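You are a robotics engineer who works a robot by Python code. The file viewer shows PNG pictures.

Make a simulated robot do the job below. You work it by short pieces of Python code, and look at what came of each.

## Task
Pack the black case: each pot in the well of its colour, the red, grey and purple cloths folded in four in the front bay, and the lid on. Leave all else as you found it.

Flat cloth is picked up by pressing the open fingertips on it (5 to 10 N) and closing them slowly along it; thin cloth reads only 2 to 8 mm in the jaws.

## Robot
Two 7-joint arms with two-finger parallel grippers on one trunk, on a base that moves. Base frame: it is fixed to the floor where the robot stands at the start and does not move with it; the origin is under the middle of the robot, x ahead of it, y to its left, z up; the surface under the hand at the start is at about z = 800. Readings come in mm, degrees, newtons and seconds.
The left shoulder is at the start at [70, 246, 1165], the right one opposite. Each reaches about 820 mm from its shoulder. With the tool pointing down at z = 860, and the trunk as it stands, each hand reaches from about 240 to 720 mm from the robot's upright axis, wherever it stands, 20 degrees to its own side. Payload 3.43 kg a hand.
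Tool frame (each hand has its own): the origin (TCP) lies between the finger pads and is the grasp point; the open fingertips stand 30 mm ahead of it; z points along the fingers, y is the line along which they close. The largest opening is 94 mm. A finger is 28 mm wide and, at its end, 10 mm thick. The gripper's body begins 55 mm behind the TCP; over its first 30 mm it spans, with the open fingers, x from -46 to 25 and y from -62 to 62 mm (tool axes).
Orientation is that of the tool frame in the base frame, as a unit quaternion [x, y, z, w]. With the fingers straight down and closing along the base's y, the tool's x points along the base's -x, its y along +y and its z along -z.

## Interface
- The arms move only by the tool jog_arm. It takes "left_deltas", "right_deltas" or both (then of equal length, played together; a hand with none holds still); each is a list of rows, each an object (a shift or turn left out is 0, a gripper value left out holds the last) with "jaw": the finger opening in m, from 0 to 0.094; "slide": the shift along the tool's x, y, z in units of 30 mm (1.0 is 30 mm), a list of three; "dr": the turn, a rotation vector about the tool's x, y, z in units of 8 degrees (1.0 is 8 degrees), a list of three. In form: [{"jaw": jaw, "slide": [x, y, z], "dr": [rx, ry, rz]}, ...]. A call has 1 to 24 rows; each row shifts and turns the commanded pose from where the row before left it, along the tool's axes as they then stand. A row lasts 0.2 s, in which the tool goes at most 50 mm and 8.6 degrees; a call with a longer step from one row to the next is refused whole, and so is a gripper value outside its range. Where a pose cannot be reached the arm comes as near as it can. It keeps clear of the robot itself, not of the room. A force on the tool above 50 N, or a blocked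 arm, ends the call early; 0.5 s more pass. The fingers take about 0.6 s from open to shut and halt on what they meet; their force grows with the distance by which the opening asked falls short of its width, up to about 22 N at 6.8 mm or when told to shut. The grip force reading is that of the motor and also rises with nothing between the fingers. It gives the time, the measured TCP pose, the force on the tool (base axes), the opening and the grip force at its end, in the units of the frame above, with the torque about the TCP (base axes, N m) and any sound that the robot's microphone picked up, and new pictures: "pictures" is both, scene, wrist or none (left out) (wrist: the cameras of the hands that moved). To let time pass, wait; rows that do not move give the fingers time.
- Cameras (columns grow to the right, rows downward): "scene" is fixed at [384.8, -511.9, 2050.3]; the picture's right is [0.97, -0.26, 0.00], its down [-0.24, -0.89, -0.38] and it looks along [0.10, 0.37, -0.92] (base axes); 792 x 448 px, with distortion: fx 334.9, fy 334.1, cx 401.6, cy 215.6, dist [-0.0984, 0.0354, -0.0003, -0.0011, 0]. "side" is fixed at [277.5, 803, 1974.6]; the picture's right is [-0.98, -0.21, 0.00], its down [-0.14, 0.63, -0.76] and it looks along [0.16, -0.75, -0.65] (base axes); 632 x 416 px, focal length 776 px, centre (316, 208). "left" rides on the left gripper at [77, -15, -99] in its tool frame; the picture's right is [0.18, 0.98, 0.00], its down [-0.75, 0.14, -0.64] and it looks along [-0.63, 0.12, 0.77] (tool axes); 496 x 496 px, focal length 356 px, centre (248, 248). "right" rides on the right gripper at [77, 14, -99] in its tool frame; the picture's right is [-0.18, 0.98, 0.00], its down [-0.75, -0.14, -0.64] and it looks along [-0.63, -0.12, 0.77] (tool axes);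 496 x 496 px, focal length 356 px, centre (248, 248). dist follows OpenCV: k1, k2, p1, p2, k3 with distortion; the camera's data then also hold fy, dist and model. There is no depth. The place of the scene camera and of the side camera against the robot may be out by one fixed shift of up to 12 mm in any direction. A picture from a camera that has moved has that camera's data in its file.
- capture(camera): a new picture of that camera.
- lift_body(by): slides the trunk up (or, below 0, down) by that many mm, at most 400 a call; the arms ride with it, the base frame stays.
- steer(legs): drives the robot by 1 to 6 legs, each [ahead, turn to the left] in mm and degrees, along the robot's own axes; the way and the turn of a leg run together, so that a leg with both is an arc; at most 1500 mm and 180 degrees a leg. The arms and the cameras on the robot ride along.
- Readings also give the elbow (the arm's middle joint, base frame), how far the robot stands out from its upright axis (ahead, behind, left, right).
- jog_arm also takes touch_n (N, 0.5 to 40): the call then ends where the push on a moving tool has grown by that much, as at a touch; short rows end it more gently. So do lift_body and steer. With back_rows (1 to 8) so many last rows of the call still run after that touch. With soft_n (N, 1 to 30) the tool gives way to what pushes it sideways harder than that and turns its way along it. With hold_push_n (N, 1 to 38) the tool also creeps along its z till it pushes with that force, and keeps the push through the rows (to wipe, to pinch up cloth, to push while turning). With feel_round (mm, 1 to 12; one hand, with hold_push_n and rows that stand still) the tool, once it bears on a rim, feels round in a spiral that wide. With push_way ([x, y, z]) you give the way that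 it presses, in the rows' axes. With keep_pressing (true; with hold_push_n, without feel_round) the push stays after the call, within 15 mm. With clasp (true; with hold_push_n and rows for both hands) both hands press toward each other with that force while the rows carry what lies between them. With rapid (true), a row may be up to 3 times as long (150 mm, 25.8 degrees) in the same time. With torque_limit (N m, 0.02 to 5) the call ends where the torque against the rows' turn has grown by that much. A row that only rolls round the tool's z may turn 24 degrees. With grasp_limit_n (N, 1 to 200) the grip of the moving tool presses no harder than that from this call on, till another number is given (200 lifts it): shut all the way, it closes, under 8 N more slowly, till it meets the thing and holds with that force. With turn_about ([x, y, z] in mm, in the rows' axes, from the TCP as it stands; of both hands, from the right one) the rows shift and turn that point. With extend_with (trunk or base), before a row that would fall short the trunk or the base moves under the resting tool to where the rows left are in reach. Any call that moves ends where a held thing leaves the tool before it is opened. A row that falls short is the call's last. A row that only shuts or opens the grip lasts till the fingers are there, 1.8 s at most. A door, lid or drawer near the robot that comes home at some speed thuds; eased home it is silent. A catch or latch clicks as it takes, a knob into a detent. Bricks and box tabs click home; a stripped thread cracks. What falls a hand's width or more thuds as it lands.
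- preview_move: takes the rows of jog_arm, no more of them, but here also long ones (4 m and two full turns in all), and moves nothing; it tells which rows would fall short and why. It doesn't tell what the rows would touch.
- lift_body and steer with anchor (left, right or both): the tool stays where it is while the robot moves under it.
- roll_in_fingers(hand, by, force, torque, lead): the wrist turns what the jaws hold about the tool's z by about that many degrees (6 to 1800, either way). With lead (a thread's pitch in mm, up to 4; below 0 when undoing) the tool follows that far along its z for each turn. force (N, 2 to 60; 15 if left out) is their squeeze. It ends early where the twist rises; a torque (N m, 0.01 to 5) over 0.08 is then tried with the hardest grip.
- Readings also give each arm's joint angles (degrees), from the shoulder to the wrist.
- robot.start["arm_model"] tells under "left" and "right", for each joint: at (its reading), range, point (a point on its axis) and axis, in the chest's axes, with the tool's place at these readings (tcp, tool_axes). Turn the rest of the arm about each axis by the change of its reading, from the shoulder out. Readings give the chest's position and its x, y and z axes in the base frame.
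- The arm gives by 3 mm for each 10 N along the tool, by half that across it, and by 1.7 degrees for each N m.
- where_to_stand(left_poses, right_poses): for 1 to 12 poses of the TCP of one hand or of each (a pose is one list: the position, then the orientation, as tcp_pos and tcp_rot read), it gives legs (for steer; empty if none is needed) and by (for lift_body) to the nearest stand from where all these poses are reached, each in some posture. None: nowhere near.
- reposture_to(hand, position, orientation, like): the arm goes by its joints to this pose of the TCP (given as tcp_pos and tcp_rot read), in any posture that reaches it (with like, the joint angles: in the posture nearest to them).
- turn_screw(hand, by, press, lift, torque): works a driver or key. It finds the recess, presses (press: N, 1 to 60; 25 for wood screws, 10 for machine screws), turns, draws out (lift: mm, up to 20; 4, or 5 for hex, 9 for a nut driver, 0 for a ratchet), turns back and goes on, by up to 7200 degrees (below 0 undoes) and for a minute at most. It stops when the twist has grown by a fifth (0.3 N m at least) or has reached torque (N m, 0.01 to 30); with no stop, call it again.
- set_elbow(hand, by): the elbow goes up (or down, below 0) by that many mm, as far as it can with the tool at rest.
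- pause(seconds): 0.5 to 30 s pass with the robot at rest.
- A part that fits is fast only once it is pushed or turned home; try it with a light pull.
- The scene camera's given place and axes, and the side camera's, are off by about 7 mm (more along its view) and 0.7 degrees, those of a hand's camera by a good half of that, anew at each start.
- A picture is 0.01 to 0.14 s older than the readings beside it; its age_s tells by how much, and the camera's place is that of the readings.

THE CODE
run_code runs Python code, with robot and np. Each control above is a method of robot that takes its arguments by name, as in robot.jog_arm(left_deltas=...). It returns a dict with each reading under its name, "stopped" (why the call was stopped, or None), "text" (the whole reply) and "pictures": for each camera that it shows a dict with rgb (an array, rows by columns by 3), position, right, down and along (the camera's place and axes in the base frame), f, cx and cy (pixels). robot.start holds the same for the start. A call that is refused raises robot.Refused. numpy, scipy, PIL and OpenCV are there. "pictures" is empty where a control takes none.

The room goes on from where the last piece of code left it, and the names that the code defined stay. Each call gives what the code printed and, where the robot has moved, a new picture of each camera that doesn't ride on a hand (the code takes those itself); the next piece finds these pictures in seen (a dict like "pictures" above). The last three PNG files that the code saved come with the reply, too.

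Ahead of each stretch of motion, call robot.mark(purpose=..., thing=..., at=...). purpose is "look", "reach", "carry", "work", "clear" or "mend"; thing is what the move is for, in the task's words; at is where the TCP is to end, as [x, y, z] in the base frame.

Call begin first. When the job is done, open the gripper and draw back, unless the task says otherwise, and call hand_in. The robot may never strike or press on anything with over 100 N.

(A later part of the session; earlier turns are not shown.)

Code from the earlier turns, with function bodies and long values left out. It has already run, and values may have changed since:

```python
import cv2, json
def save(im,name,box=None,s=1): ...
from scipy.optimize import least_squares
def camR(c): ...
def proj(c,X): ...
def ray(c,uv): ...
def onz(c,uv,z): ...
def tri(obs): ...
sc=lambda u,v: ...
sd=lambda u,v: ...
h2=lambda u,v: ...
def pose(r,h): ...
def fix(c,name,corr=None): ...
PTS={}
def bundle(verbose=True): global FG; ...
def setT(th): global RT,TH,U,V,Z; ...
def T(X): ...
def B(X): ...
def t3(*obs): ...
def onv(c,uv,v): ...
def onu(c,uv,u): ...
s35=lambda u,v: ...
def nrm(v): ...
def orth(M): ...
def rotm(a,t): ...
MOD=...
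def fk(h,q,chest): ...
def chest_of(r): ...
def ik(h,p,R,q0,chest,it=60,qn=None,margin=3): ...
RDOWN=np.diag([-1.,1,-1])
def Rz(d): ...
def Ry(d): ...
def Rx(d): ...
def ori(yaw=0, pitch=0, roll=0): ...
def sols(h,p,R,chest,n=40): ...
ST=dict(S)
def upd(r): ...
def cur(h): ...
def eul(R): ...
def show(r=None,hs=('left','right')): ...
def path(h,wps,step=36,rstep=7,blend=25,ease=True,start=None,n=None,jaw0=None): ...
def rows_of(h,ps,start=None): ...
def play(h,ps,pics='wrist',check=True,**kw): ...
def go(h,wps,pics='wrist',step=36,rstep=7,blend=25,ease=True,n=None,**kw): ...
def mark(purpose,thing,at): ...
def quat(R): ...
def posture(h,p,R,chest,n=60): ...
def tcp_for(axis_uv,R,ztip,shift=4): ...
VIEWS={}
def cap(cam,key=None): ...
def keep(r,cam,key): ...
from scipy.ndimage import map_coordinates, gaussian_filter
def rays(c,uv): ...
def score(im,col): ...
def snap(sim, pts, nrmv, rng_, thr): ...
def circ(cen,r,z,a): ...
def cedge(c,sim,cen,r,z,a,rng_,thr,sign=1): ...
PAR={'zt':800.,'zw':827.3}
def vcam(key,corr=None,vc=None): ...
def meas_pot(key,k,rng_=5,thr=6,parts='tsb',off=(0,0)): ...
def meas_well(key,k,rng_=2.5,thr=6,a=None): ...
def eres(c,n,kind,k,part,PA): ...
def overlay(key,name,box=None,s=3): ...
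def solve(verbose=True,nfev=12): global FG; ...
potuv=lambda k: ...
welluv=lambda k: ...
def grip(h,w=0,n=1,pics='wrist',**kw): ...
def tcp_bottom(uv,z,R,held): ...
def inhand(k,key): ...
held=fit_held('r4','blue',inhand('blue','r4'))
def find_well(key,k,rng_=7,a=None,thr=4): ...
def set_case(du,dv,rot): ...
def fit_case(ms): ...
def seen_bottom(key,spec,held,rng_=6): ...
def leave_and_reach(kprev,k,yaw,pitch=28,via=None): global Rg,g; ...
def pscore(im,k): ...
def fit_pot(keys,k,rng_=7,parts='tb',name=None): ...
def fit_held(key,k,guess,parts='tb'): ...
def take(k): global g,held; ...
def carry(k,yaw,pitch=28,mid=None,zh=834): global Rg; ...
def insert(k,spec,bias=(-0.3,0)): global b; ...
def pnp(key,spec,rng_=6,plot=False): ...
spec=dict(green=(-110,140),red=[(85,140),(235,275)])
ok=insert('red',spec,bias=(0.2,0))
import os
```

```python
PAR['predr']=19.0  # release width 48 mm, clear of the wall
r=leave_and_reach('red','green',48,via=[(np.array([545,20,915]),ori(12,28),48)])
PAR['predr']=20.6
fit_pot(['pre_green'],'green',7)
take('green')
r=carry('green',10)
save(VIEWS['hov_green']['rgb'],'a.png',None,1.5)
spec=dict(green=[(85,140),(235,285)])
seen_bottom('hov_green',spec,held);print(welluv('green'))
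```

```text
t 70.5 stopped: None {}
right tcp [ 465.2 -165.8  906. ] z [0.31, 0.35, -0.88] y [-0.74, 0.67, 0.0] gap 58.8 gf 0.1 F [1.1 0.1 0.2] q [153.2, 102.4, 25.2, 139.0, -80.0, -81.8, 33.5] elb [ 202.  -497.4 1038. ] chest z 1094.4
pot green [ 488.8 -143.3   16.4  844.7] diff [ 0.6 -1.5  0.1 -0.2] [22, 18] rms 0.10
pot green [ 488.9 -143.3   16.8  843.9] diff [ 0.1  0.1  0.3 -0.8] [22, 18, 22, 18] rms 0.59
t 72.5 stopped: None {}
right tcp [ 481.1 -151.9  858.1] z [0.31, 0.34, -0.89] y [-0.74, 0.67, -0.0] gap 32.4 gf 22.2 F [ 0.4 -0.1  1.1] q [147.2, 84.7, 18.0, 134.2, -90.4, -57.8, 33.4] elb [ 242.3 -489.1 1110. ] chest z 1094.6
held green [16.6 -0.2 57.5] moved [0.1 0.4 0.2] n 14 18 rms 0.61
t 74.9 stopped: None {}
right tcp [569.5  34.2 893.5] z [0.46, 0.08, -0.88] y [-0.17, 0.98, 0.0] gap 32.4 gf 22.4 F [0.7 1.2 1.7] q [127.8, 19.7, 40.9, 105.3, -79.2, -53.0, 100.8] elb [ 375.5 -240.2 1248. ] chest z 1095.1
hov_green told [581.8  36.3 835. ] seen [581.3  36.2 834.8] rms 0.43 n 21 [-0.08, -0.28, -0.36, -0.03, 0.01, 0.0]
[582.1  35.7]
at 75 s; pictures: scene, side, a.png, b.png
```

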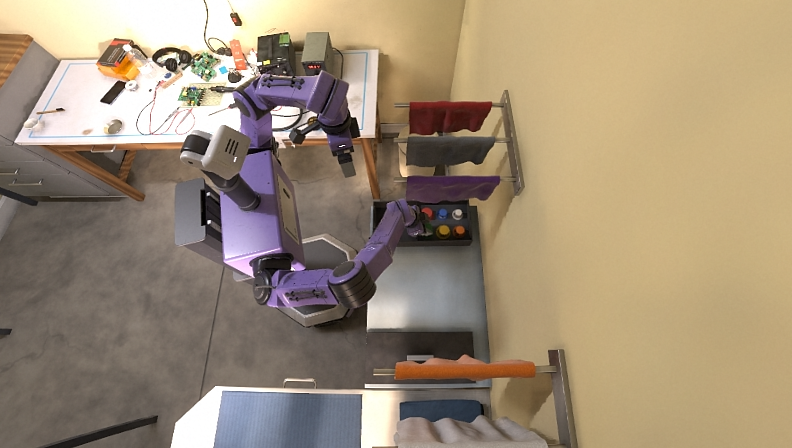

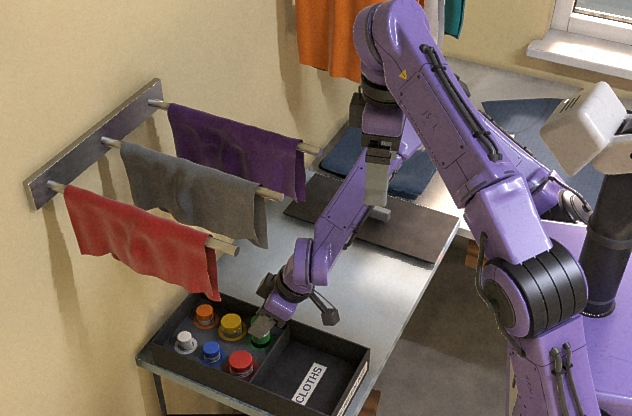

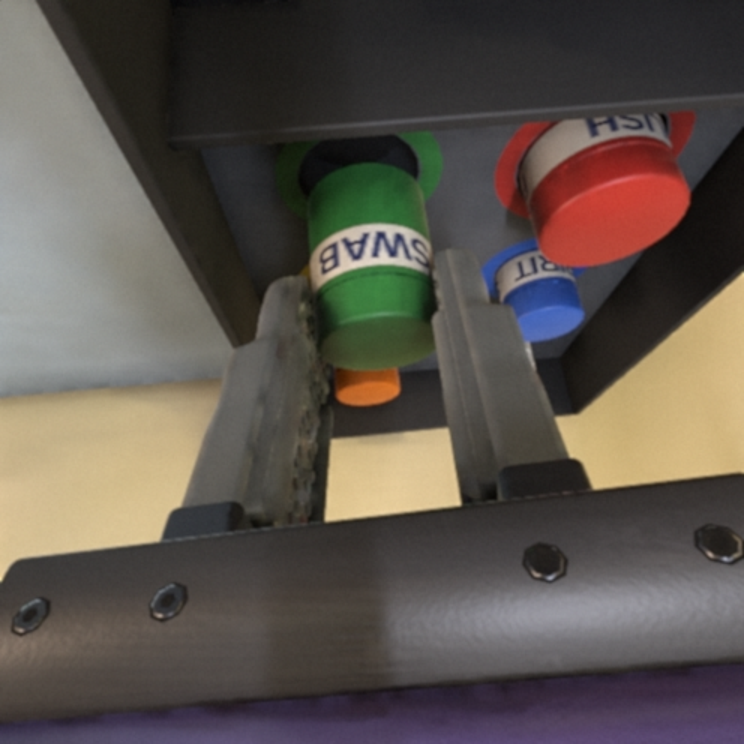

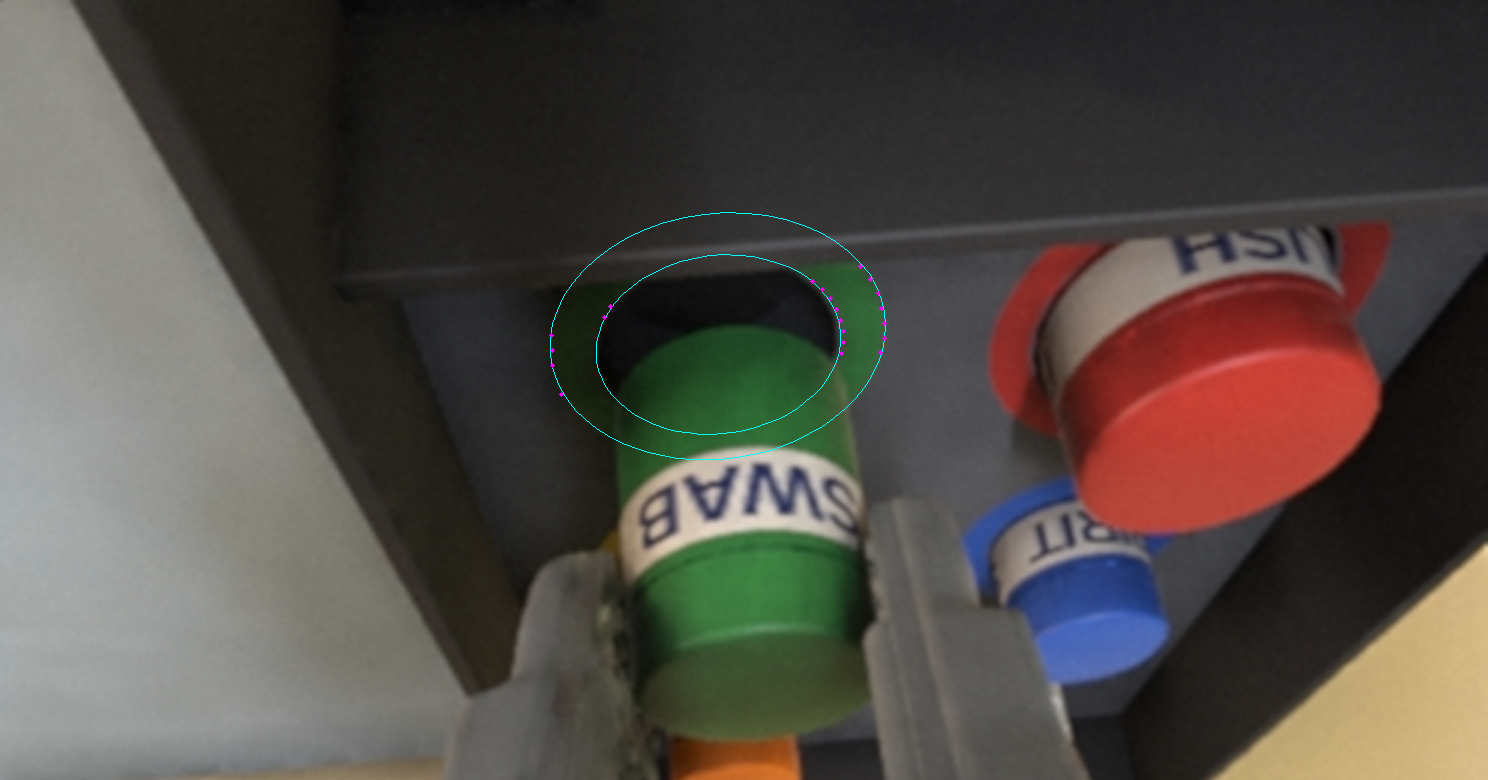

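```python
ok=insert('green',spec,bias=(-0.2,0));print(ok)
os.remove('b.png')
```

```text
hov_green told [581.8  36.3 835. ] seen [581.3  36.2 834.8] rms 0.43 n 21 [-0.08, -0.28, -0.36, -0.03, 0.01, 0.0]
t 77.7 stopped: stopped in row 10 (right hand): the force on the tool changed by as much as was asked; the commanded pose now lies on the row's line, as far along as the tool got {}
right tcp [570.5  33.8 861.8] z [0.46, 0.08, -0.88] y [-0.18, 0.98, 0.0] gap 32.4 gf 22.8 F [1.6 1.4 2. ] q [123.9, 18.3, 39.5, 104.2, -84.6, -50.7, 104.1] elb [ 385.4 -230.4 1233. ] chest z 1095.3
bottom [582.8  35.8 803.3] aim [582.4  35.7] well [582.1  35.7]
True
at 78 s; pictures: scene, side, a.png
```

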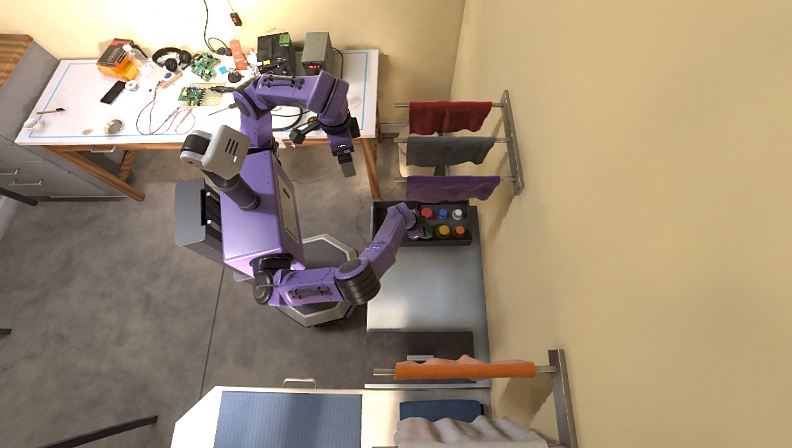

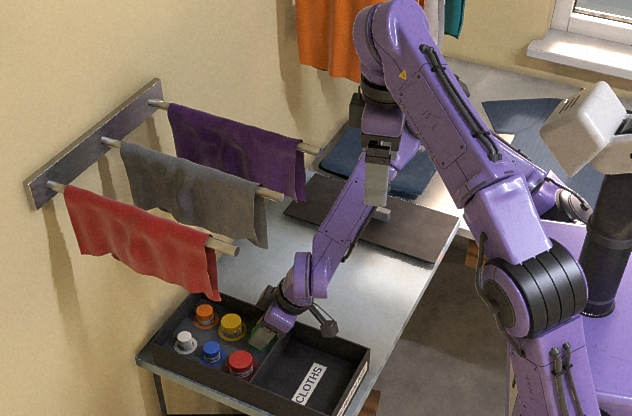

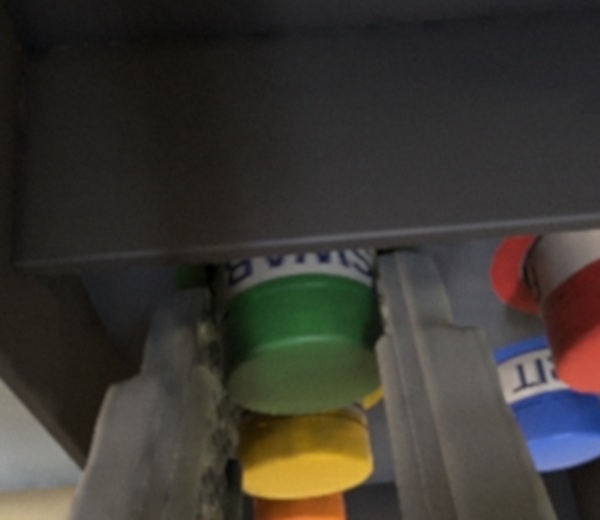

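```python
CS=vcam('scene0');CD=vcam('side0');CL=vcam('left0');CL1=vcam('l1')
for n in('r_red','r_grey','r_purple','rw_red','rw_grey','rw_purple','h_b','h_f','lid_bl','lid_br'): print(n,T(PTS[n]))
s45=lambda u,v:(40+u/4.5,80+v/4.5)
print('red -v',t3((CS,sc(280,250)),(CD,s45(813,993)),(CL,h2(639,504)),(CL1,h2(659,584))))
print('red +v',t3((CD,s45(775,990)),(CL,h2(677,545)),(CL1,h2(702,633))))
print('grey -v',t3((CS,sc(265,379)),(CD,s45(1027,757)),(CL,h2(478,435)),(CL1,h2(475,513))))
print('grey +v',t3((CD,s45(992,752)),(CL,h2(501,469)),(CL1,h2(501,554))))
print('purple -v',t3((CS,sc(265,521)),(CD,s45(1195,547)),(CL,h2(277,359))))
print('purple +v',t3((CD,s45(1158,550)),(CL,h2(302,386)),(CL1,h2(271,466))))
print('head',t3((CS,(140+335/3.5,20+345/3.5)),(CD,(280+815/3,250/3))))
chn=chest_of(ST)
def tipT(tip,R): return np.array(tip,float)-30*T(R[:,2])
def track(h,q,poses,chest,pr=True):
    worst=0;out=[]
    for i,(p,R) in enumerate(poses):
        q,e,pts=ik(h,B(p),R,q,chest,it=40);worst=max(worst,e);out.append((q.copy(),e,T(pts[3]),T(pts[5])))
        if pr: print('   ',p,q,'err %.1f'%e,'elb',T(pts[3]),'wr',T(pts[5]))
    return out,worst
AL=12
key=[((470,249,1238),90+AL,0),((545,249,1238),90+AL,0),((490,249,1240),95,0),((430,249,1243),76,0),((360,249,1248),56,0),((290,249,1250),38,0),((290,249,1180),AL+5,0),((380,235,1050),AL,0),((461,190,970),AL,0),((461,100,930),AL,-15),((461,0,890),AL,-20),((461,60,870),AL,0),((461,105,815),AL,-22)]
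poses=[(tipT(t,ori(0,p,r_)),ori(0,p,r_)) for t,p,r_ in key]
ss=sols('left',B(poses[0][0]),poses[0][1],chn,60)
for q,e in ss[::2]:
    out,w=track('left',q,poses,chn,False)
    Q=np.array([o[0] for o in out]);rg=MOD['left']['rg']
    print(q,e,'worst %.1f'%w,'margin %.0f'%np.min(np.minimum(Q-rg[:,0],rg[:,1]-Q)[:,[0,1,2,4,5,6]]),'travel %.0f'%np.abs(np.diff(Q,axis=0)).sum(),'J6',np.round(Q[:,5]).astype(int))
```

```text
r_red [ 473.3  250.7 1288.7]
r_grey [ 472.4  131.5 1289.6]
r_purple [ 472.2   12.5 1289.2]
rw_red [ 781.9  252.  1287.6]
rw_grey [ 781.7  131.9 1288.3]
rw_purple [ 781.2   11.7 1288.5]
h_b [ 590.6 -411.5  835.7]
h_f [ 502.8 -411.2  834.5]
lid_bl [ 730.5 -328.7  808.4]
lid_br [ 730.4 -494.6  810.5]
red -v (array([ 515.3,  241.9, 1166.4]), [array([-0.5,  1.2]), array([-0.7,  0.1]), array([1.1, 1.2]), array([0.4, 1.1])])
red +v (array([ 514. ,  263.6, 1192.2]), [array([-1.3, -1.4]), array([ 0.6, -1. ]), array([ 0.3, -1. ])])
grey -v (array([ 503.6,  123. , 1173.6]), [array([-0.1,  0.6]), array([-0.2, -0.3]), array([0.6, 0.2]), array([0.7, 0.7])])
grey +v (array([ 508.3,  139.6, 1189.5]), [array([-0.9, -1.1]), array([ 0.4, -0.9]), array([ 0.5, -0.9])])
purple -v (array([ 501.4,    5.4, 1178.2]), [array([-0.5,  0.5]), array([-0.6, -0.2]), array([0.7, 0.8])])
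purple +v (array([ 506.5,   21.4, 1185.9]), [array([0.2, 0.2]), array([0.2, 0.3]), array([-0.4,  0.1])])
head (array([ 163.7,   37.3, 1507.7]), [array([-0.1,  0. ]), array([-0.1,  0. ])])
[  67.3   55.3  133.8  141.   -12.9   78.  -134.7] [ 121.1  518.4 1044. ] worst 4.2 margin 3 travel 808 J6 [ 78  70  82 104 128 129 119  98  85  71  63  75  53]
[  68.7   56.   132.5  141.   -12.8   77.8 -133.6] [ 119.4  520.  1048.6] worst 4.2 margin 3 travel 807 J6 [ 78  70  81 103 127 129 119  98  85  71  63  75  53]
[  70.    56.7  131.1  141.   -12.6   77.7 -132.6] [ 117.7  521.5 1053.1] worst 4.2 margin 3 travel 805 J6 [ 78  69  81 102 126 129 119  98  85  71  63  75  53]
[  94.7   63.6  107.1  141.   -10.7   75.  -118.1] [  93.2  532.9 1116.6] worst 4.2 margin 3 travel 785 J6 [ 75  68  75  90 111 129 119  98  85  71  63  75  53]
[ 116.2   64.7   86.   141.    -9.7   73.1 -108.2] [  76.2  531.  1159.9] worst 4.2 margin 3 travel 749 J6 [ 73  67  71  80 100 121 119  98  85  71  63  75  53]
[159.9  53.4  43.2 141.   -8.4  68.2 -81.7] [  34.   490.6 1265.3] worst 4.2 margin 3 travel 790 J6 [ 68  64  60  64  87 112 119  98  85  71  63  75  53]
[167.   48.1  36.5 141.   -8.5  66.9 -74. ] [  23.3  470.5 1291.3] worst 4.2 margin 3 travel 803 J6 [ 67  63  58  64  87 112 119  98  85  71  63  75  53]
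[167.   48.1  36.5 141.   -8.5  66.9 -74. ] [  23.3  470.5 1291.3] worst 4.2 margin 3 travel 803 J6 [ 67  63  58  64  87 112 119  98  85  71  63  75  53]
at 78 s; pictures: none, as the robot has not moved
```

```python
def orf(pitch,yaw,roll=0): return RT@Rx(roll)@Ry(-pitch)@Rz(yaw)@RDOWN
def cloth_keys(v,ue,ys):
    k=[((ue-45,v,1238),90,0),((ue+27,v,1238),90,0),((ue-40,v,1240),88,0),((ue-100,v,1243),78,0),((ue-165,v,1246),64,0),((290,v,1248),50,0),
       ((290,v*.8+14,1180),28,ys*15),((310,v*.4+43,1090),15,ys*55),((350,72,1020),15,ys*90),((460,72,980),20,ys*90),((568,72,924),22,ys*90),((490,72,865),22,ys*90),((430,72,815),22,ys*90)]
    return [(tipT(t,orf(p,y)),orf(p,y)) for t,p,y in k]
rg=MOD['left']['rg']
for back,dz in[(90,0),(130,0),(130,70)]:
    chx=(chn[0]+[-back,0,dz],chn[1])
    ss=sols('left',B(cloth_keys(251,515,1)[0][0]),orf(90,0),chx,40)
    for ys in(1,-1):
        print('back',back,'dz',dz,'yawsign',ys)
        for q,e in ss[::max(1,len(ss)//5)]:
            out,w=track('left',q,cloth_keys(251,515,ys),chx,False)
            Q=np.array([o[0] for o in out])
            print(' ',q,e,'worst %.1f'%w,'marg',np.min(np.minimum(Q-rg[:,0],rg[:,1]-Q),axis=0).round().astype(int),'travel %.0f'%np.abs(np.diff(Q,axis=0)).sum(),'end',Q[-1].round().astype(int),out[-1][2])
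```

```text
back 90 dz 0 yawsign 1
  [  65.1   38.7  143.4  121.1   -0.1   79.5 -158.2] [  95.6  451.4 1017.1] worst 0.1 marg [ 54  17   3  18 113  25   3] travel 781 end [ 63  15 106  96  11 108 -66] [157.9 344.9 971.5]
  [  76.5   47.6  130.3  121.1    5.1   74.  -145.4] [  73.7  478.3 1064.7] worst 0.0 marg [ 54  17  14  18 113  25   3] travel 762 end [ 63  15 106  96  11 108 -66] [157.9 344.9 971.6]
  [ -62.9  123.7  -93.6  121.2 -134.3  -61.    95.8] [  24.3  492.2 1178. ] worst 229.7 marg [ 3  3 23 18 25 53  3] travel 686 end [ -63  144 -124  117  -84  -52  169] [ 104.   436.2 1193.4]
  [ -58.2  124.   -98.6  121.1   13.4   59.6 -114. ] [  19.3  490.2 1189.6] worst 229.6 marg [ 3  3 23 18 84 53 12] travel 659 end [ -63  144 -124  120   62   54  -31] [ 104.   436.1 1193.5]
  [165.8  34.5  32.3 121.1  10.6  42.  -66. ] [ -36.2  401.  1329.2] worst 0.0 marg [ 3 15 80 18 66 67 14] travel 913 end [116   3  50  96  78  52 -27] [ 181.   294.7 1207.1]
back 90 dz 0 yawsign -1
  [  65.1   38.7  143.4  121.1   -0.1   79.5 -158.2] [  95.6  451.4 1017.1] worst 294.1 marg [12 13  3 18 81 44  3] travel 747 end [ 134  -10   33  103   75   24 -169] [ 150.   224.4 1272.6]
  [  76.5   47.6  130.3  121.1    5.1   74.  -145.4] [  73.7  478.3 1064.7] worst 294.3 marg [12 13 14 18 81 44  3] travel 727 end [ 134  -10   33  103   75   24 -169] [ 150.   224.4 1272.7]
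  [ -62.9  123.7  -93.6  121.2 -134.3  -61.    95.8] [  24.3  492.2 1178. ] worst 229.6 marg [ 3  3 23 18 25 53 76] travel 690 end [ -63  144 -124  120  -89  -54   -3] [ 104.   436.1 1193.5]
  [ -58.2  124.   -98.6  121.1   13.4   59.6 -114. ] [  19.3  490.2 1189.6] worst 337.1 marg [ 3  3 12  4 72 66  3] travel 629 end [ -61  144 -135  125   32   37 -169] [ 100.4  438.2 1195.7]
  [165.8  34.5  32.3 121.1  10.6  42.  -66. ] [ -36.2  401.  1329.2] worst 256.7 marg [ 3 13 66 18 82 61  3] travel 781 end [ 133  -10   33  104   74   24 -169] [ 151.8  223.3 1270.2]
back 130 dz 0 yawsign 1
  [  70.    38.9  137.7  112.7    3.3   71.5 -154.2] [  63.1  441.9 1034.6] worst 0.0 marg [ 52   5   9  19 111  32   3] travel 873 end [ 68  13 104  86  19 101 -66] [132.1 328.1 992.8]
  [  77.1   43.9  129.   112.7    6.2   68.3 -146.3] [  50.7  457.5 1063.6] worst 0.0 marg [ 52   5  18  19 111  32   3] travel 859 end [ 68  13 104  86  19 101 -66] [132.  328.1 992.8]
  [ 104.9   52.    97.2  112.7   12.2   58.6 -123.6] [  15.8  475.3 1150.8] worst 0.0 marg [37  6 49 19 96 48  8] travel 841 end [ 85  14  84  86  41  85 -52] [ 146.9  337.1 1065.6]
  [ -36.4  134.9 -126.6  112.7 -142.2  -46.   113.3] [ -24.9  442.1 1263.1] worst 255.6 marg [ 3  3 14 25 19 49  3] travel 902 end [ -63  144 -125  115  -85  -51  169] [  65.3  426.3 1193.2]
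  [152.8  38.8  42.2 112.7  12.   41.9 -77.4] [ -36.3  416.2 1297.1] worst 0.1 marg [ 3  3 86 19 62 72 13] travel 995 end [116   0  46  86  88  49 -36] [ 147.2  268.8 1202.9]
  [167.   18.9  22.4 112.7  -0.2  35.  -38.8] [ -53.7  326.1 1359.7] worst 0.1 marg [ 3  3 86 19 62 72 13] travel 1062 end [116   0  46  86  88  49 -36] [ 147.2  268.8 1202.9]
back 130 dz 0 yawsign -1
  [  70.    38.9  137.7  112.7    3.3   71.5 -154.2] [  63.1  441.9 1034.6] worst 455.2 marg [ 3 12  9 24 64 51  3] travel 764 end [ 138  -10   26   96   82   15 -169] [  97.2  214.4 1289.6]
  [  77.1   43.9  129.   112.7    6.2   68.3 -146.3] [  50.7  457.5 1063.6] worst 455.2 marg [ 3 12 18 24 64 51  3] travel 750 end [ 138  -10   26   96   82   15 -169] [  97.2  214.4 1289.6]
  [ 104.9   52.    97.2  112.7   12.2   58.6 -123.6] [  15.8  475.3 1150.8] worst 242.8 marg [ 4  3 49 22 73 61  3] travel 718 end [ 137  -20   22   97   91    9 -169] [ 104.8  167.9 1272.4]
  [ -36.4  134.9 -126.6  112.7 -142.2  -46.   113.3] [ -24.9  442.1 1263.1] worst 255.5 marg [ 3  3 15 25 19 49 59] travel 826 end [ -63  144 -125  116  -87  -52   -8] [  65.3  426.3 1193.2]
  [152.8  38.8  42.2 112.7  12.   41.9 -77.4] [ -36.3  416.2 1297.1] worst 224.0 marg [ 3 11 69 21 80 64  3] travel 752 end [ 133  -10   30   96   75   20 -169] [ 113.6  216.4 1269.6]
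  [167.   18.9  22.4 112.7  -0.2  35.  -38.8] [ -53.7  326.1 1359.7] worst 229.9 marg [ 3 12 69 22 80 64  3] travel 835 end [ 131  -11   30   98   74   21 -169] [ 120.6  213.  1259.7]
back 130 dz 70 yawsign 1
  [  62.8   44.3  132.8  117.2 -148.1  -64.5   71.8] [  34.7  455.8 1081.6] worst 0.1 marg [36  4  8 15 12 35  3] travel 1114 end [112  -9  35  81 -67 -36 169] [ 159.4  228.8 1248.5]
  [ -62.9  126.9 -107.3  117.3 -151.9  -54.9  108.6] [   0.8  475.8 1247. ] worst 271.2 marg [ 3  3 15 15  8 62  3] travel 751 end [ -63  144 -132  116  -92  -43  169] [  64.9  428.2 1259.9]
  [ 127.7   50.2   60.9  117.2 -153.5  -53.1  116.6] [  -4.9  465.6 1279.4] worst 0.1 marg [ 3  3 85 15  7 85  3] travel 1021 end [112 -10  35  81 -66 -35 169] [ 159.1  226.6 1249.8]
  [134.   47.5  53.8 117.2  -2.2  52.  -85.1] [  -8.4  456.  1300.8] worst 0.0 marg [ 3  3 89 15 66 82 23] travel 1014 end [107  -3  43  81  82  44 -30] [ 162.6  257.7 1228.7]
  [ -37.4  137.8 -136.2  117.3   -3.6   50.5  -74.5] [ -13.3  436.  1333.8] worst 271.2 marg [ 3  3  4 15 58 60 24] travel 877 end [ -63  144 -132  117   62   43  -29] [  64.9  428.3 1259.8]
  [161.3  14.7  18.9 117.2 -12.9  47.6 -31.5] [ -22.1  314.9 1424. ] worst 0.1 marg [ 3  3 89 15 65 82 23] travel 1099 end [107  -3  43  81  82  44 -30] [ 162.5  257.4 1229. ]
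back 130 dz 70 yawsign -1
  [  62.8   44.3  132.8  117.2 -148.1  -64.5   71.8] [  34.7  455.8 1081.6] worst 0.1 marg [75  3  8 15 12 15 80] travel 1106 end [  47    7  120   81 -120 -102  -15] [ 93.6 287.7 977.8]
  [ -62.9  126.9 -107.3  117.3 -151.9  -54.9  108.6] [   0.8  475.8 1247. ] worst 271.2 marg [ 3  3 15 15  8 59 61] travel 765 end [ -63  144 -132  117  -96  -43   -6] [  64.9  428.2 1259.9]
  [ 127.7   50.2   60.9  117.2 -153.5  -53.1  116.6] [  -4.9  465.6 1279.4] worst 0.1 marg [ 3  5 76 15  7 82 55] travel 967 end [ 99   4  54  81 -84 -55  -4] [ 162.2  291.4 1192.9]
  [134.   47.5  53.8 117.2  -2.2  52.  -85.1] [  -8.4  456.  1300.8] worst 411.5 marg [ 3  3 89 15 60 81  3] travel 760 end [ 130  -20   12   90  102    1 -169] [ 126.   178.6 1315.3]
  [ -37.4  137.8 -136.2  117.3   -3.6   50.5  -74.5] [ -13.3  436.  1333.8] worst 441.3 marg [ 3  3  4  7 73 81  3] travel 777 end [ -63  144 -142  121   30   30 -169] [  63.8  431.1 1255.8]
  [161.3  14.7  18.9 117.2 -12.9  47.6 -31.5] [ -22.1  314.9 1424. ] worst 411.5 marg [ 3  3 89 15 60 81  3] travel 845 end [ 130  -20   12   90  102    1 -169] [ 126.   178.6 1315.3]
at 78 s; pictures: none, as the robot has not moved
```

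```python
p,R=cur('right');park=np.array([537,-110,1040.]);Rp=ori(88,14)
mark('clear','green pot',park)
grip('right',41,pics='none')
r=go('right',[(p+[0,0,48],R,41),(np.array([552,-60,930]),ori(35,25),60),(park,Rp,94)],step=38,rstep=7.5,pics='none');show(r,['right'])
mark('reach','red cloth',[440,251,1238])
r=upd(robot.steer(legs=[[-100,0]]));show(r);print(ST['robot x, y, heading'],ST['chest position'])
cap('right','r20');save(VIEWS['r20']['rgb'],'a.png',None,2)
chn=chest_of(ST)
Ra=orf(75,0);pa=tipT((400,251,1240),Ra)
for q0 in([100,50,105,120,10,75,-130],[120,50,85,120,10,65,-115]):
    q0=np.array(q0,float);q1,e,pts=ik('left',B(pa),Ra,q0,chn,qn=q0);print(q1,e,T(pts[3]))
    qa=np.array(ST['left_joint angles'])
    for t in np.linspace(0,1,9):
        p,R,pts,axs=fk('left',qa+(q1-qa)*t,chn);print('  ',T(p),T(R[:,2]),'wrist',T(pts[5]),'elb',T(pts[3]))
```

```text
t 81.8 stopped: None {}
right tcp [ 537.4 -110.1 1040.2] z [0.01, 0.24, -0.97] y [-1.0, 0.04, 0.0] gap 92.4 gf 0.0 F [ 0.3 -0.4 -0.2] q [137.9, 56.4, 52.8, 104.1, -29.2, -92.8, -7.6] elb [ 315.7 -409.3 1217. ] chest z 1095.8
t 83.7 stopped: None {}
left tcp [ 258.4   38.7 1345.2] z [0.0, 0.0, -1.0] y [-0.25, 0.97, 0.0] gap 94.1 gf 0.1 F [0.7 0.8 0.1] q [164.7, -7.1, 52.4, 49.4, 57.1, -154.8, 114.3] elb [  14.5  196.8 1365. ] chest z 1095.7
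right tcp [ 442.1 -134.3 1039.5] z [0.0, 0.24, -0.97] y [-1.0, 0.04, 0.01] gap 92.4 gf 0.1 F [-0.3 -0.7 -0.2] q [137.9, 56.4, 52.8, 104.1, -29.2, -92.8, -7.5] elb [ 218.6 -433.2 1217. ] chest z 1095.7
[-103.0, -1.6, 0.1] [-98.3, -0.1, 1095.7]
[ 106.4   59.   111.4  125.2   32.9   82.  -145.4] 4.643226374012615e-12 [  10.8  498.6 1154.6]
   [ 258.3   38.6 1344.8] [ 0.  0. -1.] wrist [ 258.1   38.4 1534.8] elb [  16.   197.4 1365.2]
   [ 251.   -18.3 1330.1] [-0.2 -0.5 -0.9] wrist [ 292.6   71.5 1492.3] elb [  37.8  243.6 1357.6]
   [ 258.5  -56.5 1354.7] [-0.3 -0.8 -0.5] wrist [ 309.5   98.9 1451.4] elb [  56.2  289.8 1341.3]
   [ 287.6  -62.8 1391.9] [-0.1 -1.  -0.1] wrist [ 311.4  124.2 1415.8] elb [  69.1  334.7 1317.4]
   [ 331.6  -35.  1417.2] [ 0.2 -1.   0.2] wrist [ 301.6  150.  1386.4] elb [  74.9  377.  1287.5]
   [ 376.3   21.  1415.5] [ 0.5 -0.8  0.3] wrist [ 282.6  177.3 1361.8] elb [  72.2  415.6 1253.7]
   [ 405.5   95.4 1382.7] [ 0.8 -0.6  0.2] wrist [ 256.3  205.  1339.8] elb [  60.5  449.2 1218.5]
   [ 406.1  176.4 1323.3] [ 1.  -0.3  0. ] wrist [ 224.1  230.6 1318.6] elb [  39.7  477.1 1184.5]
   [ 371.   251.  1247.8] [ 1.  -0.  -0.3] wrist [ 187.5  251.  1296.8] elb [  10.8  498.6 1154.6]
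[ 126.9   60.9   89.6  125.2   40.3   72.3 -136.7] 1.3236754883869224e-11 [ -18.6  495.9 1195.3]
   [ 258.3   38.6 1344.8] [ 0.  0. -1.] wrist [ 258.1   38.4 1534.8] elb [  16.   197.4 1365.2]
   [ 250.7   -7.2 1337.3] [-0.2 -0.5 -0.9] wrist [ 284.1   79.1 1503.3] elb [  27.   242.9 1362.6]
   [ 260.   -38.2 1361.6] [-0.2 -0.8 -0.6] wrist [ 297.6  113.7 1469.2] elb [  35.6  288.3 1352.7]
   [ 289.5  -41.7 1395.2] [-0.1 -1.  -0.2] wrist [ 299.6  143.6 1435.7] elb [  40.4  332.4 1336.2]
   [ 332.1  -15.  1417.2] [ 0.2 -1.   0.1] wrist [ 291.5  170.2 1404.2] elb [  40.5  374.2 1314. ]
   [ 374.6   37.3 1413.7] [ 0.5 -0.8  0.2] wrist [ 274.8  194.3 1375.2] elb [  35.   412.3 1287.3]
   [ 402.4  106.2 1380.8] [ 0.8 -0.6  0.2] wrist [ 250.9  216.2 1348.1] elb [  23.4  445.9 1257.5]
   [ 403.4  181.1 1322.3] [ 1.  -0.3 -0. ] wrist [ 221.4  235.5 1322.3] elb [   5.5  474.  1226.3]
   [ 371.   251.  1247.8] [ 1.  -0.  -0.3] wrist [ 187.5  251.1 1296.9] elb [ -18.6  495.9 1195.3]
at 84 s; pictures: scene, side, a.png
```

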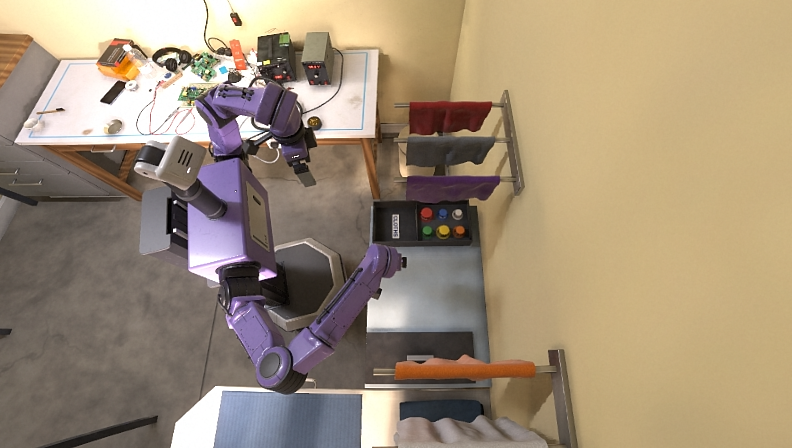

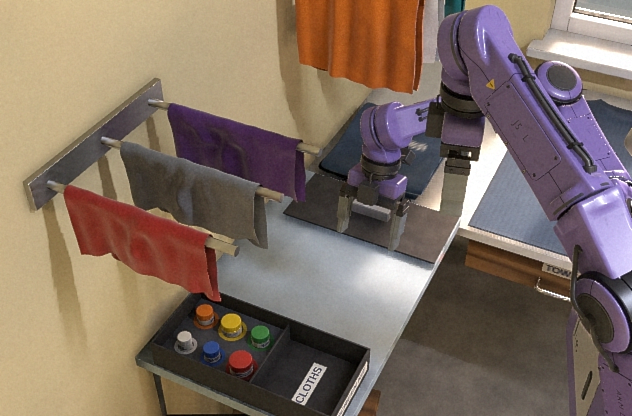

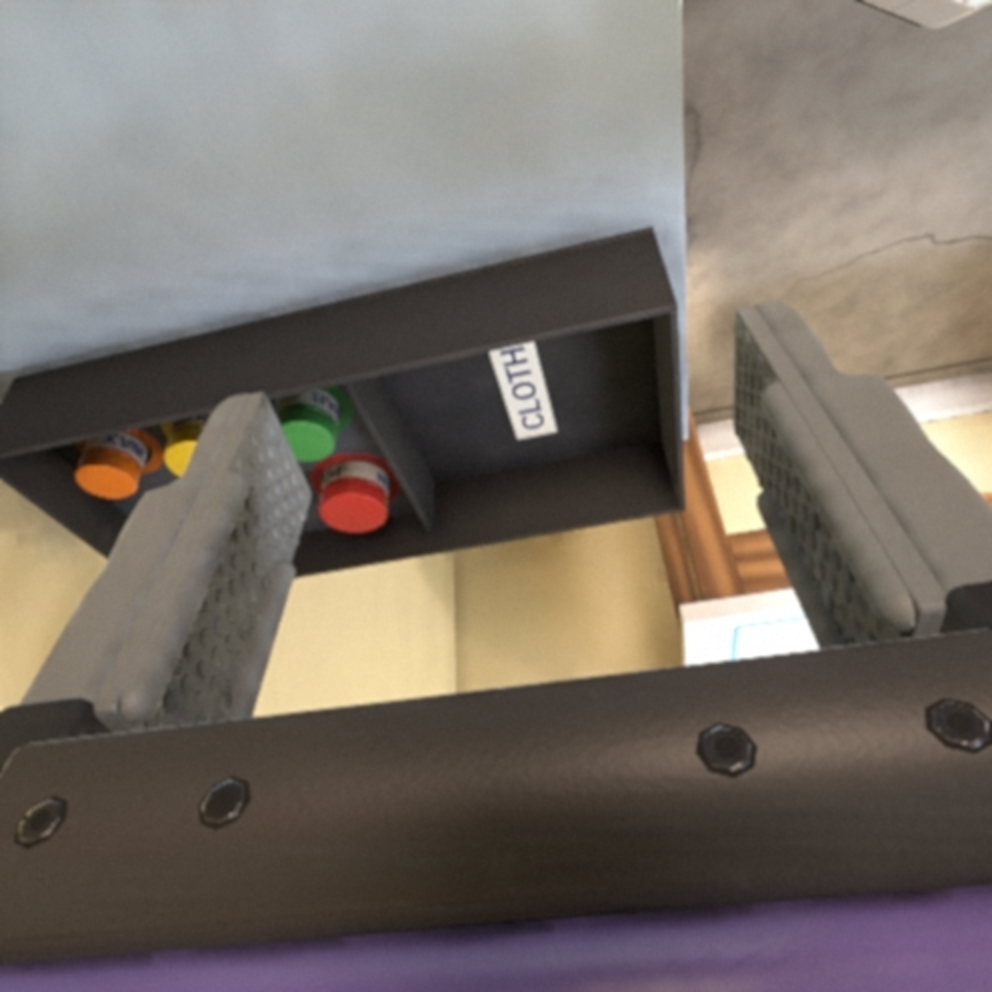

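```python
q0=np.array([104,56,110,125,30,80,-140.]);q1,e,pts=ik('left',B(pa),Ra,q0,chn,qn=q0)
mark('reach','red cloth',tipT((542,252,1237),orf(90,0)))
r=upd(robot.reposture_to(hand='left',position=B(pa).tolist(),orientation=quat(Ra),like=q1.tolist()));show(r,['left'])
assert not r['stopped']
R90=orf(90,0)
r=go('left',[(tipT((488,252,1237),R90),R90,62)],step=30);show(r,['left'])
keep(r,'left','l21');save(VIEWS['l21']['rgb'],'a.png',None,2)
```

```text
t 88.3 stopped: None {}
left tcp [ 371.   250.6 1247.7] z [0.97, -0.0, -0.26] y [0.0, 1.0, 0.0] gap 94.1 gf 0.0 F [2.3 4.4 1.5] q [142.7, 59.6, 72.5, 125.2, 45.1, 64.3, -129.9] elb [ -41.4  487.  1227. ] chest z 1096.2
t 89.8 stopped: None {}
left tcp [ 458.4  252.2 1236.5] z [1.0, 0.0, -0.01] y [-0.0, 1.0, -0.0] gap 61.9 gf 0.0 F [2.7 6.2 1.7] q [129.5, 51.1, 70.6, 115.3, 14.2, 53.7, -106.1] elb [  16.9  473.1 1218. ] chest z 1096.2
at 90 s; pictures: scene, side, a.png
```

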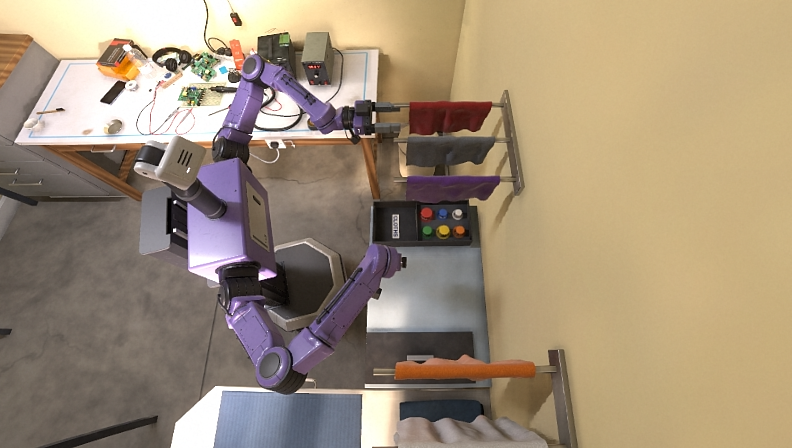

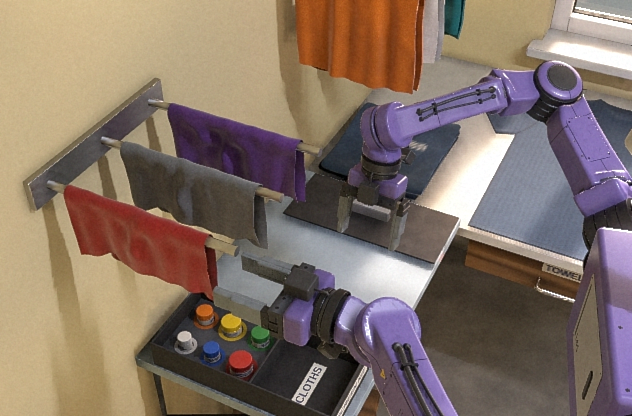

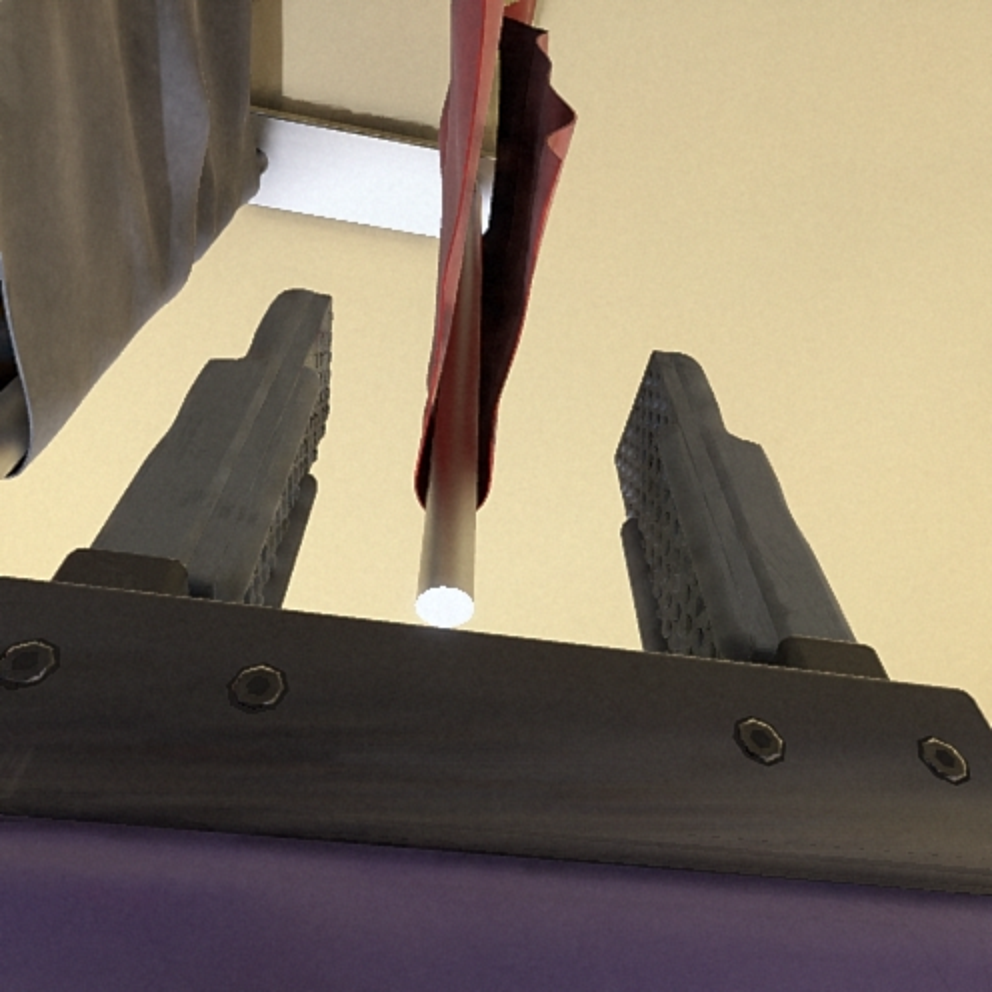

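```python
c=vcam('l21')
print('rail tip',t3((c,h2(445,607)),(CS,sc(218,141)),(CD,sd(711,603))))
print('+v near corner',t3((c,h2(561,160)),(CD,s45(775,990)),(CL,h2(677,545)),(CL1,h2(702,633))))
print('+v near corner b',t3((c,h2(549,138)),(CL,h2(677,545)),(CL1,h2(702,633))))
print('+v far corner',t3((c,h2(504,17)),(CD,s45(185,783))))
print('top near',t3((c,h2(452,520)),(CD,s45(765,697)),(CS,sc(279,130))))
print(proj(c,B([[515,242,1166],[514,263.6,1192],[515,251,1237],[743,258,1179],[725,240,1182]]))*2)
save(VIEWS['l21']['rgb'],'a.png',(190,0,310,130),8)
save(VIEWS['side0']['rgb'],'b.png',(170,230,250,310),12)
```

```text
rail tip (array([ 472.6,  251.1, 1289. ]), [array([-1.2, -1.3]), array([ 0. , -0.3]), array([0.4, 0.2])])
+v near corner (array([ 512.2,  262. , 1195.4]), [array([ 5.8, -7.2]), array([ 0.3, -3.3]), array([ 1. , -0.5]), array([ 0.8, -0. ])])
+v near corner b (array([ 512.1,  259.2, 1196.2]), [array([4.4, 4.5]), array([-0.8, -0.8]), array([-1.1, -0.2])])
+v far corner (array([ 736. ,  259.6, 1190.9]), [array([11.3, -6.3]), array([ 3.3, -6.7])])
top near (array([ 514.4,  251.2, 1299.2]), [array([-2.8, -0.4]), array([-0.9,  0.6]), array([-0.3, -0.2])])
[[500.7 -64.5]
 [583.9 126.2]
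 [482.2 321.8]
 [528.  -30.7]
 [485.5 -29.1]]
at 90 s; pictures: a.png, b.png
```

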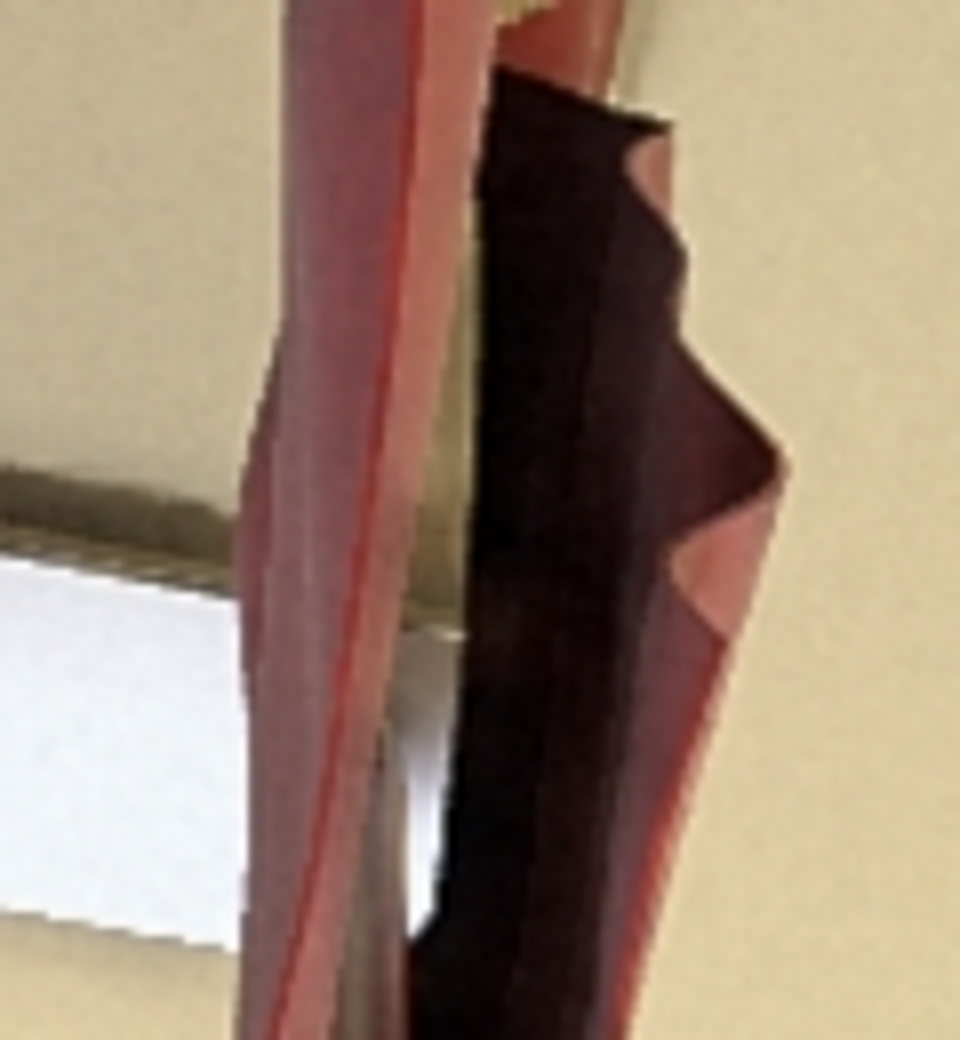

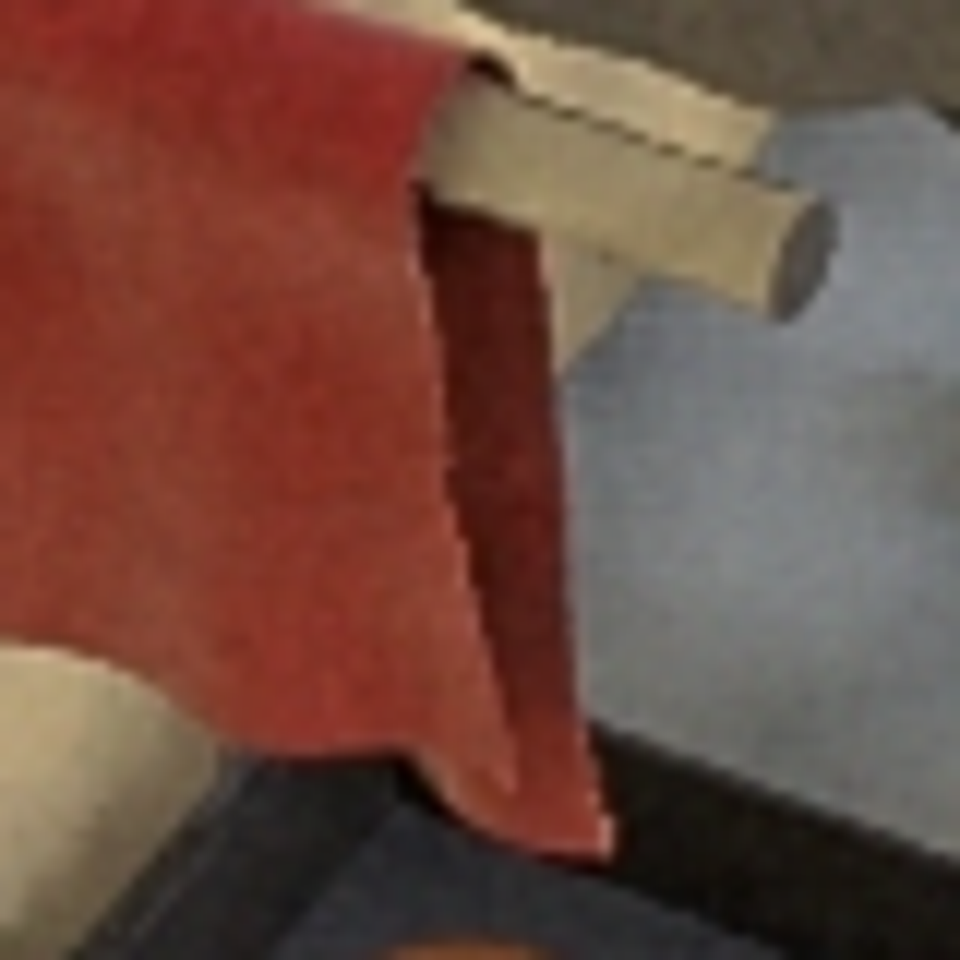

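```python
def railpose(v,utip,th,d=48):
    R=orf(90,0,th);t=np.array([utip,v+d*np.sin(np.radians(th)),1289-d*np.cos(np.radians(th))]);return tipT(t,R),R
wp=[(*railpose(251.5,540,0),46),(*railpose(251.5,545,20),30),(*railpose(251.5,545,40),14)]
print(T(wp[-1][1][:,0]),wp[-1][0])
mark('reach','red cloth',wp[-1][0])
r=go('left',wp,step=18,rstep=6,blend=6);show(r,['left'])
keep(r,'left','l22');save(VIEWS['l22']['rgb'],'a.png',None,2)
save(cap('side')['rgb'],'b.png',(100,170,340,350),5)
```

```text
[-0.   0.6 -0.8] [ 515.   282.4 1252.2]
t 92.7 stopped: None {}
left tcp [ 514.9  283.1 1252.8] z [1.0, -0.0, 0.0] y [0.0, 0.77, 0.64] gap 14.9 gf 0.1 F [3.  5.5 1.9] q [137.1, 42.3, 57.3, 100.3, 18.2, 38.0, -134.0] elb [  29.4  444.3 1253. ] chest z 1095.1
at 93 s; pictures: scene, side, a.png, b.png
```

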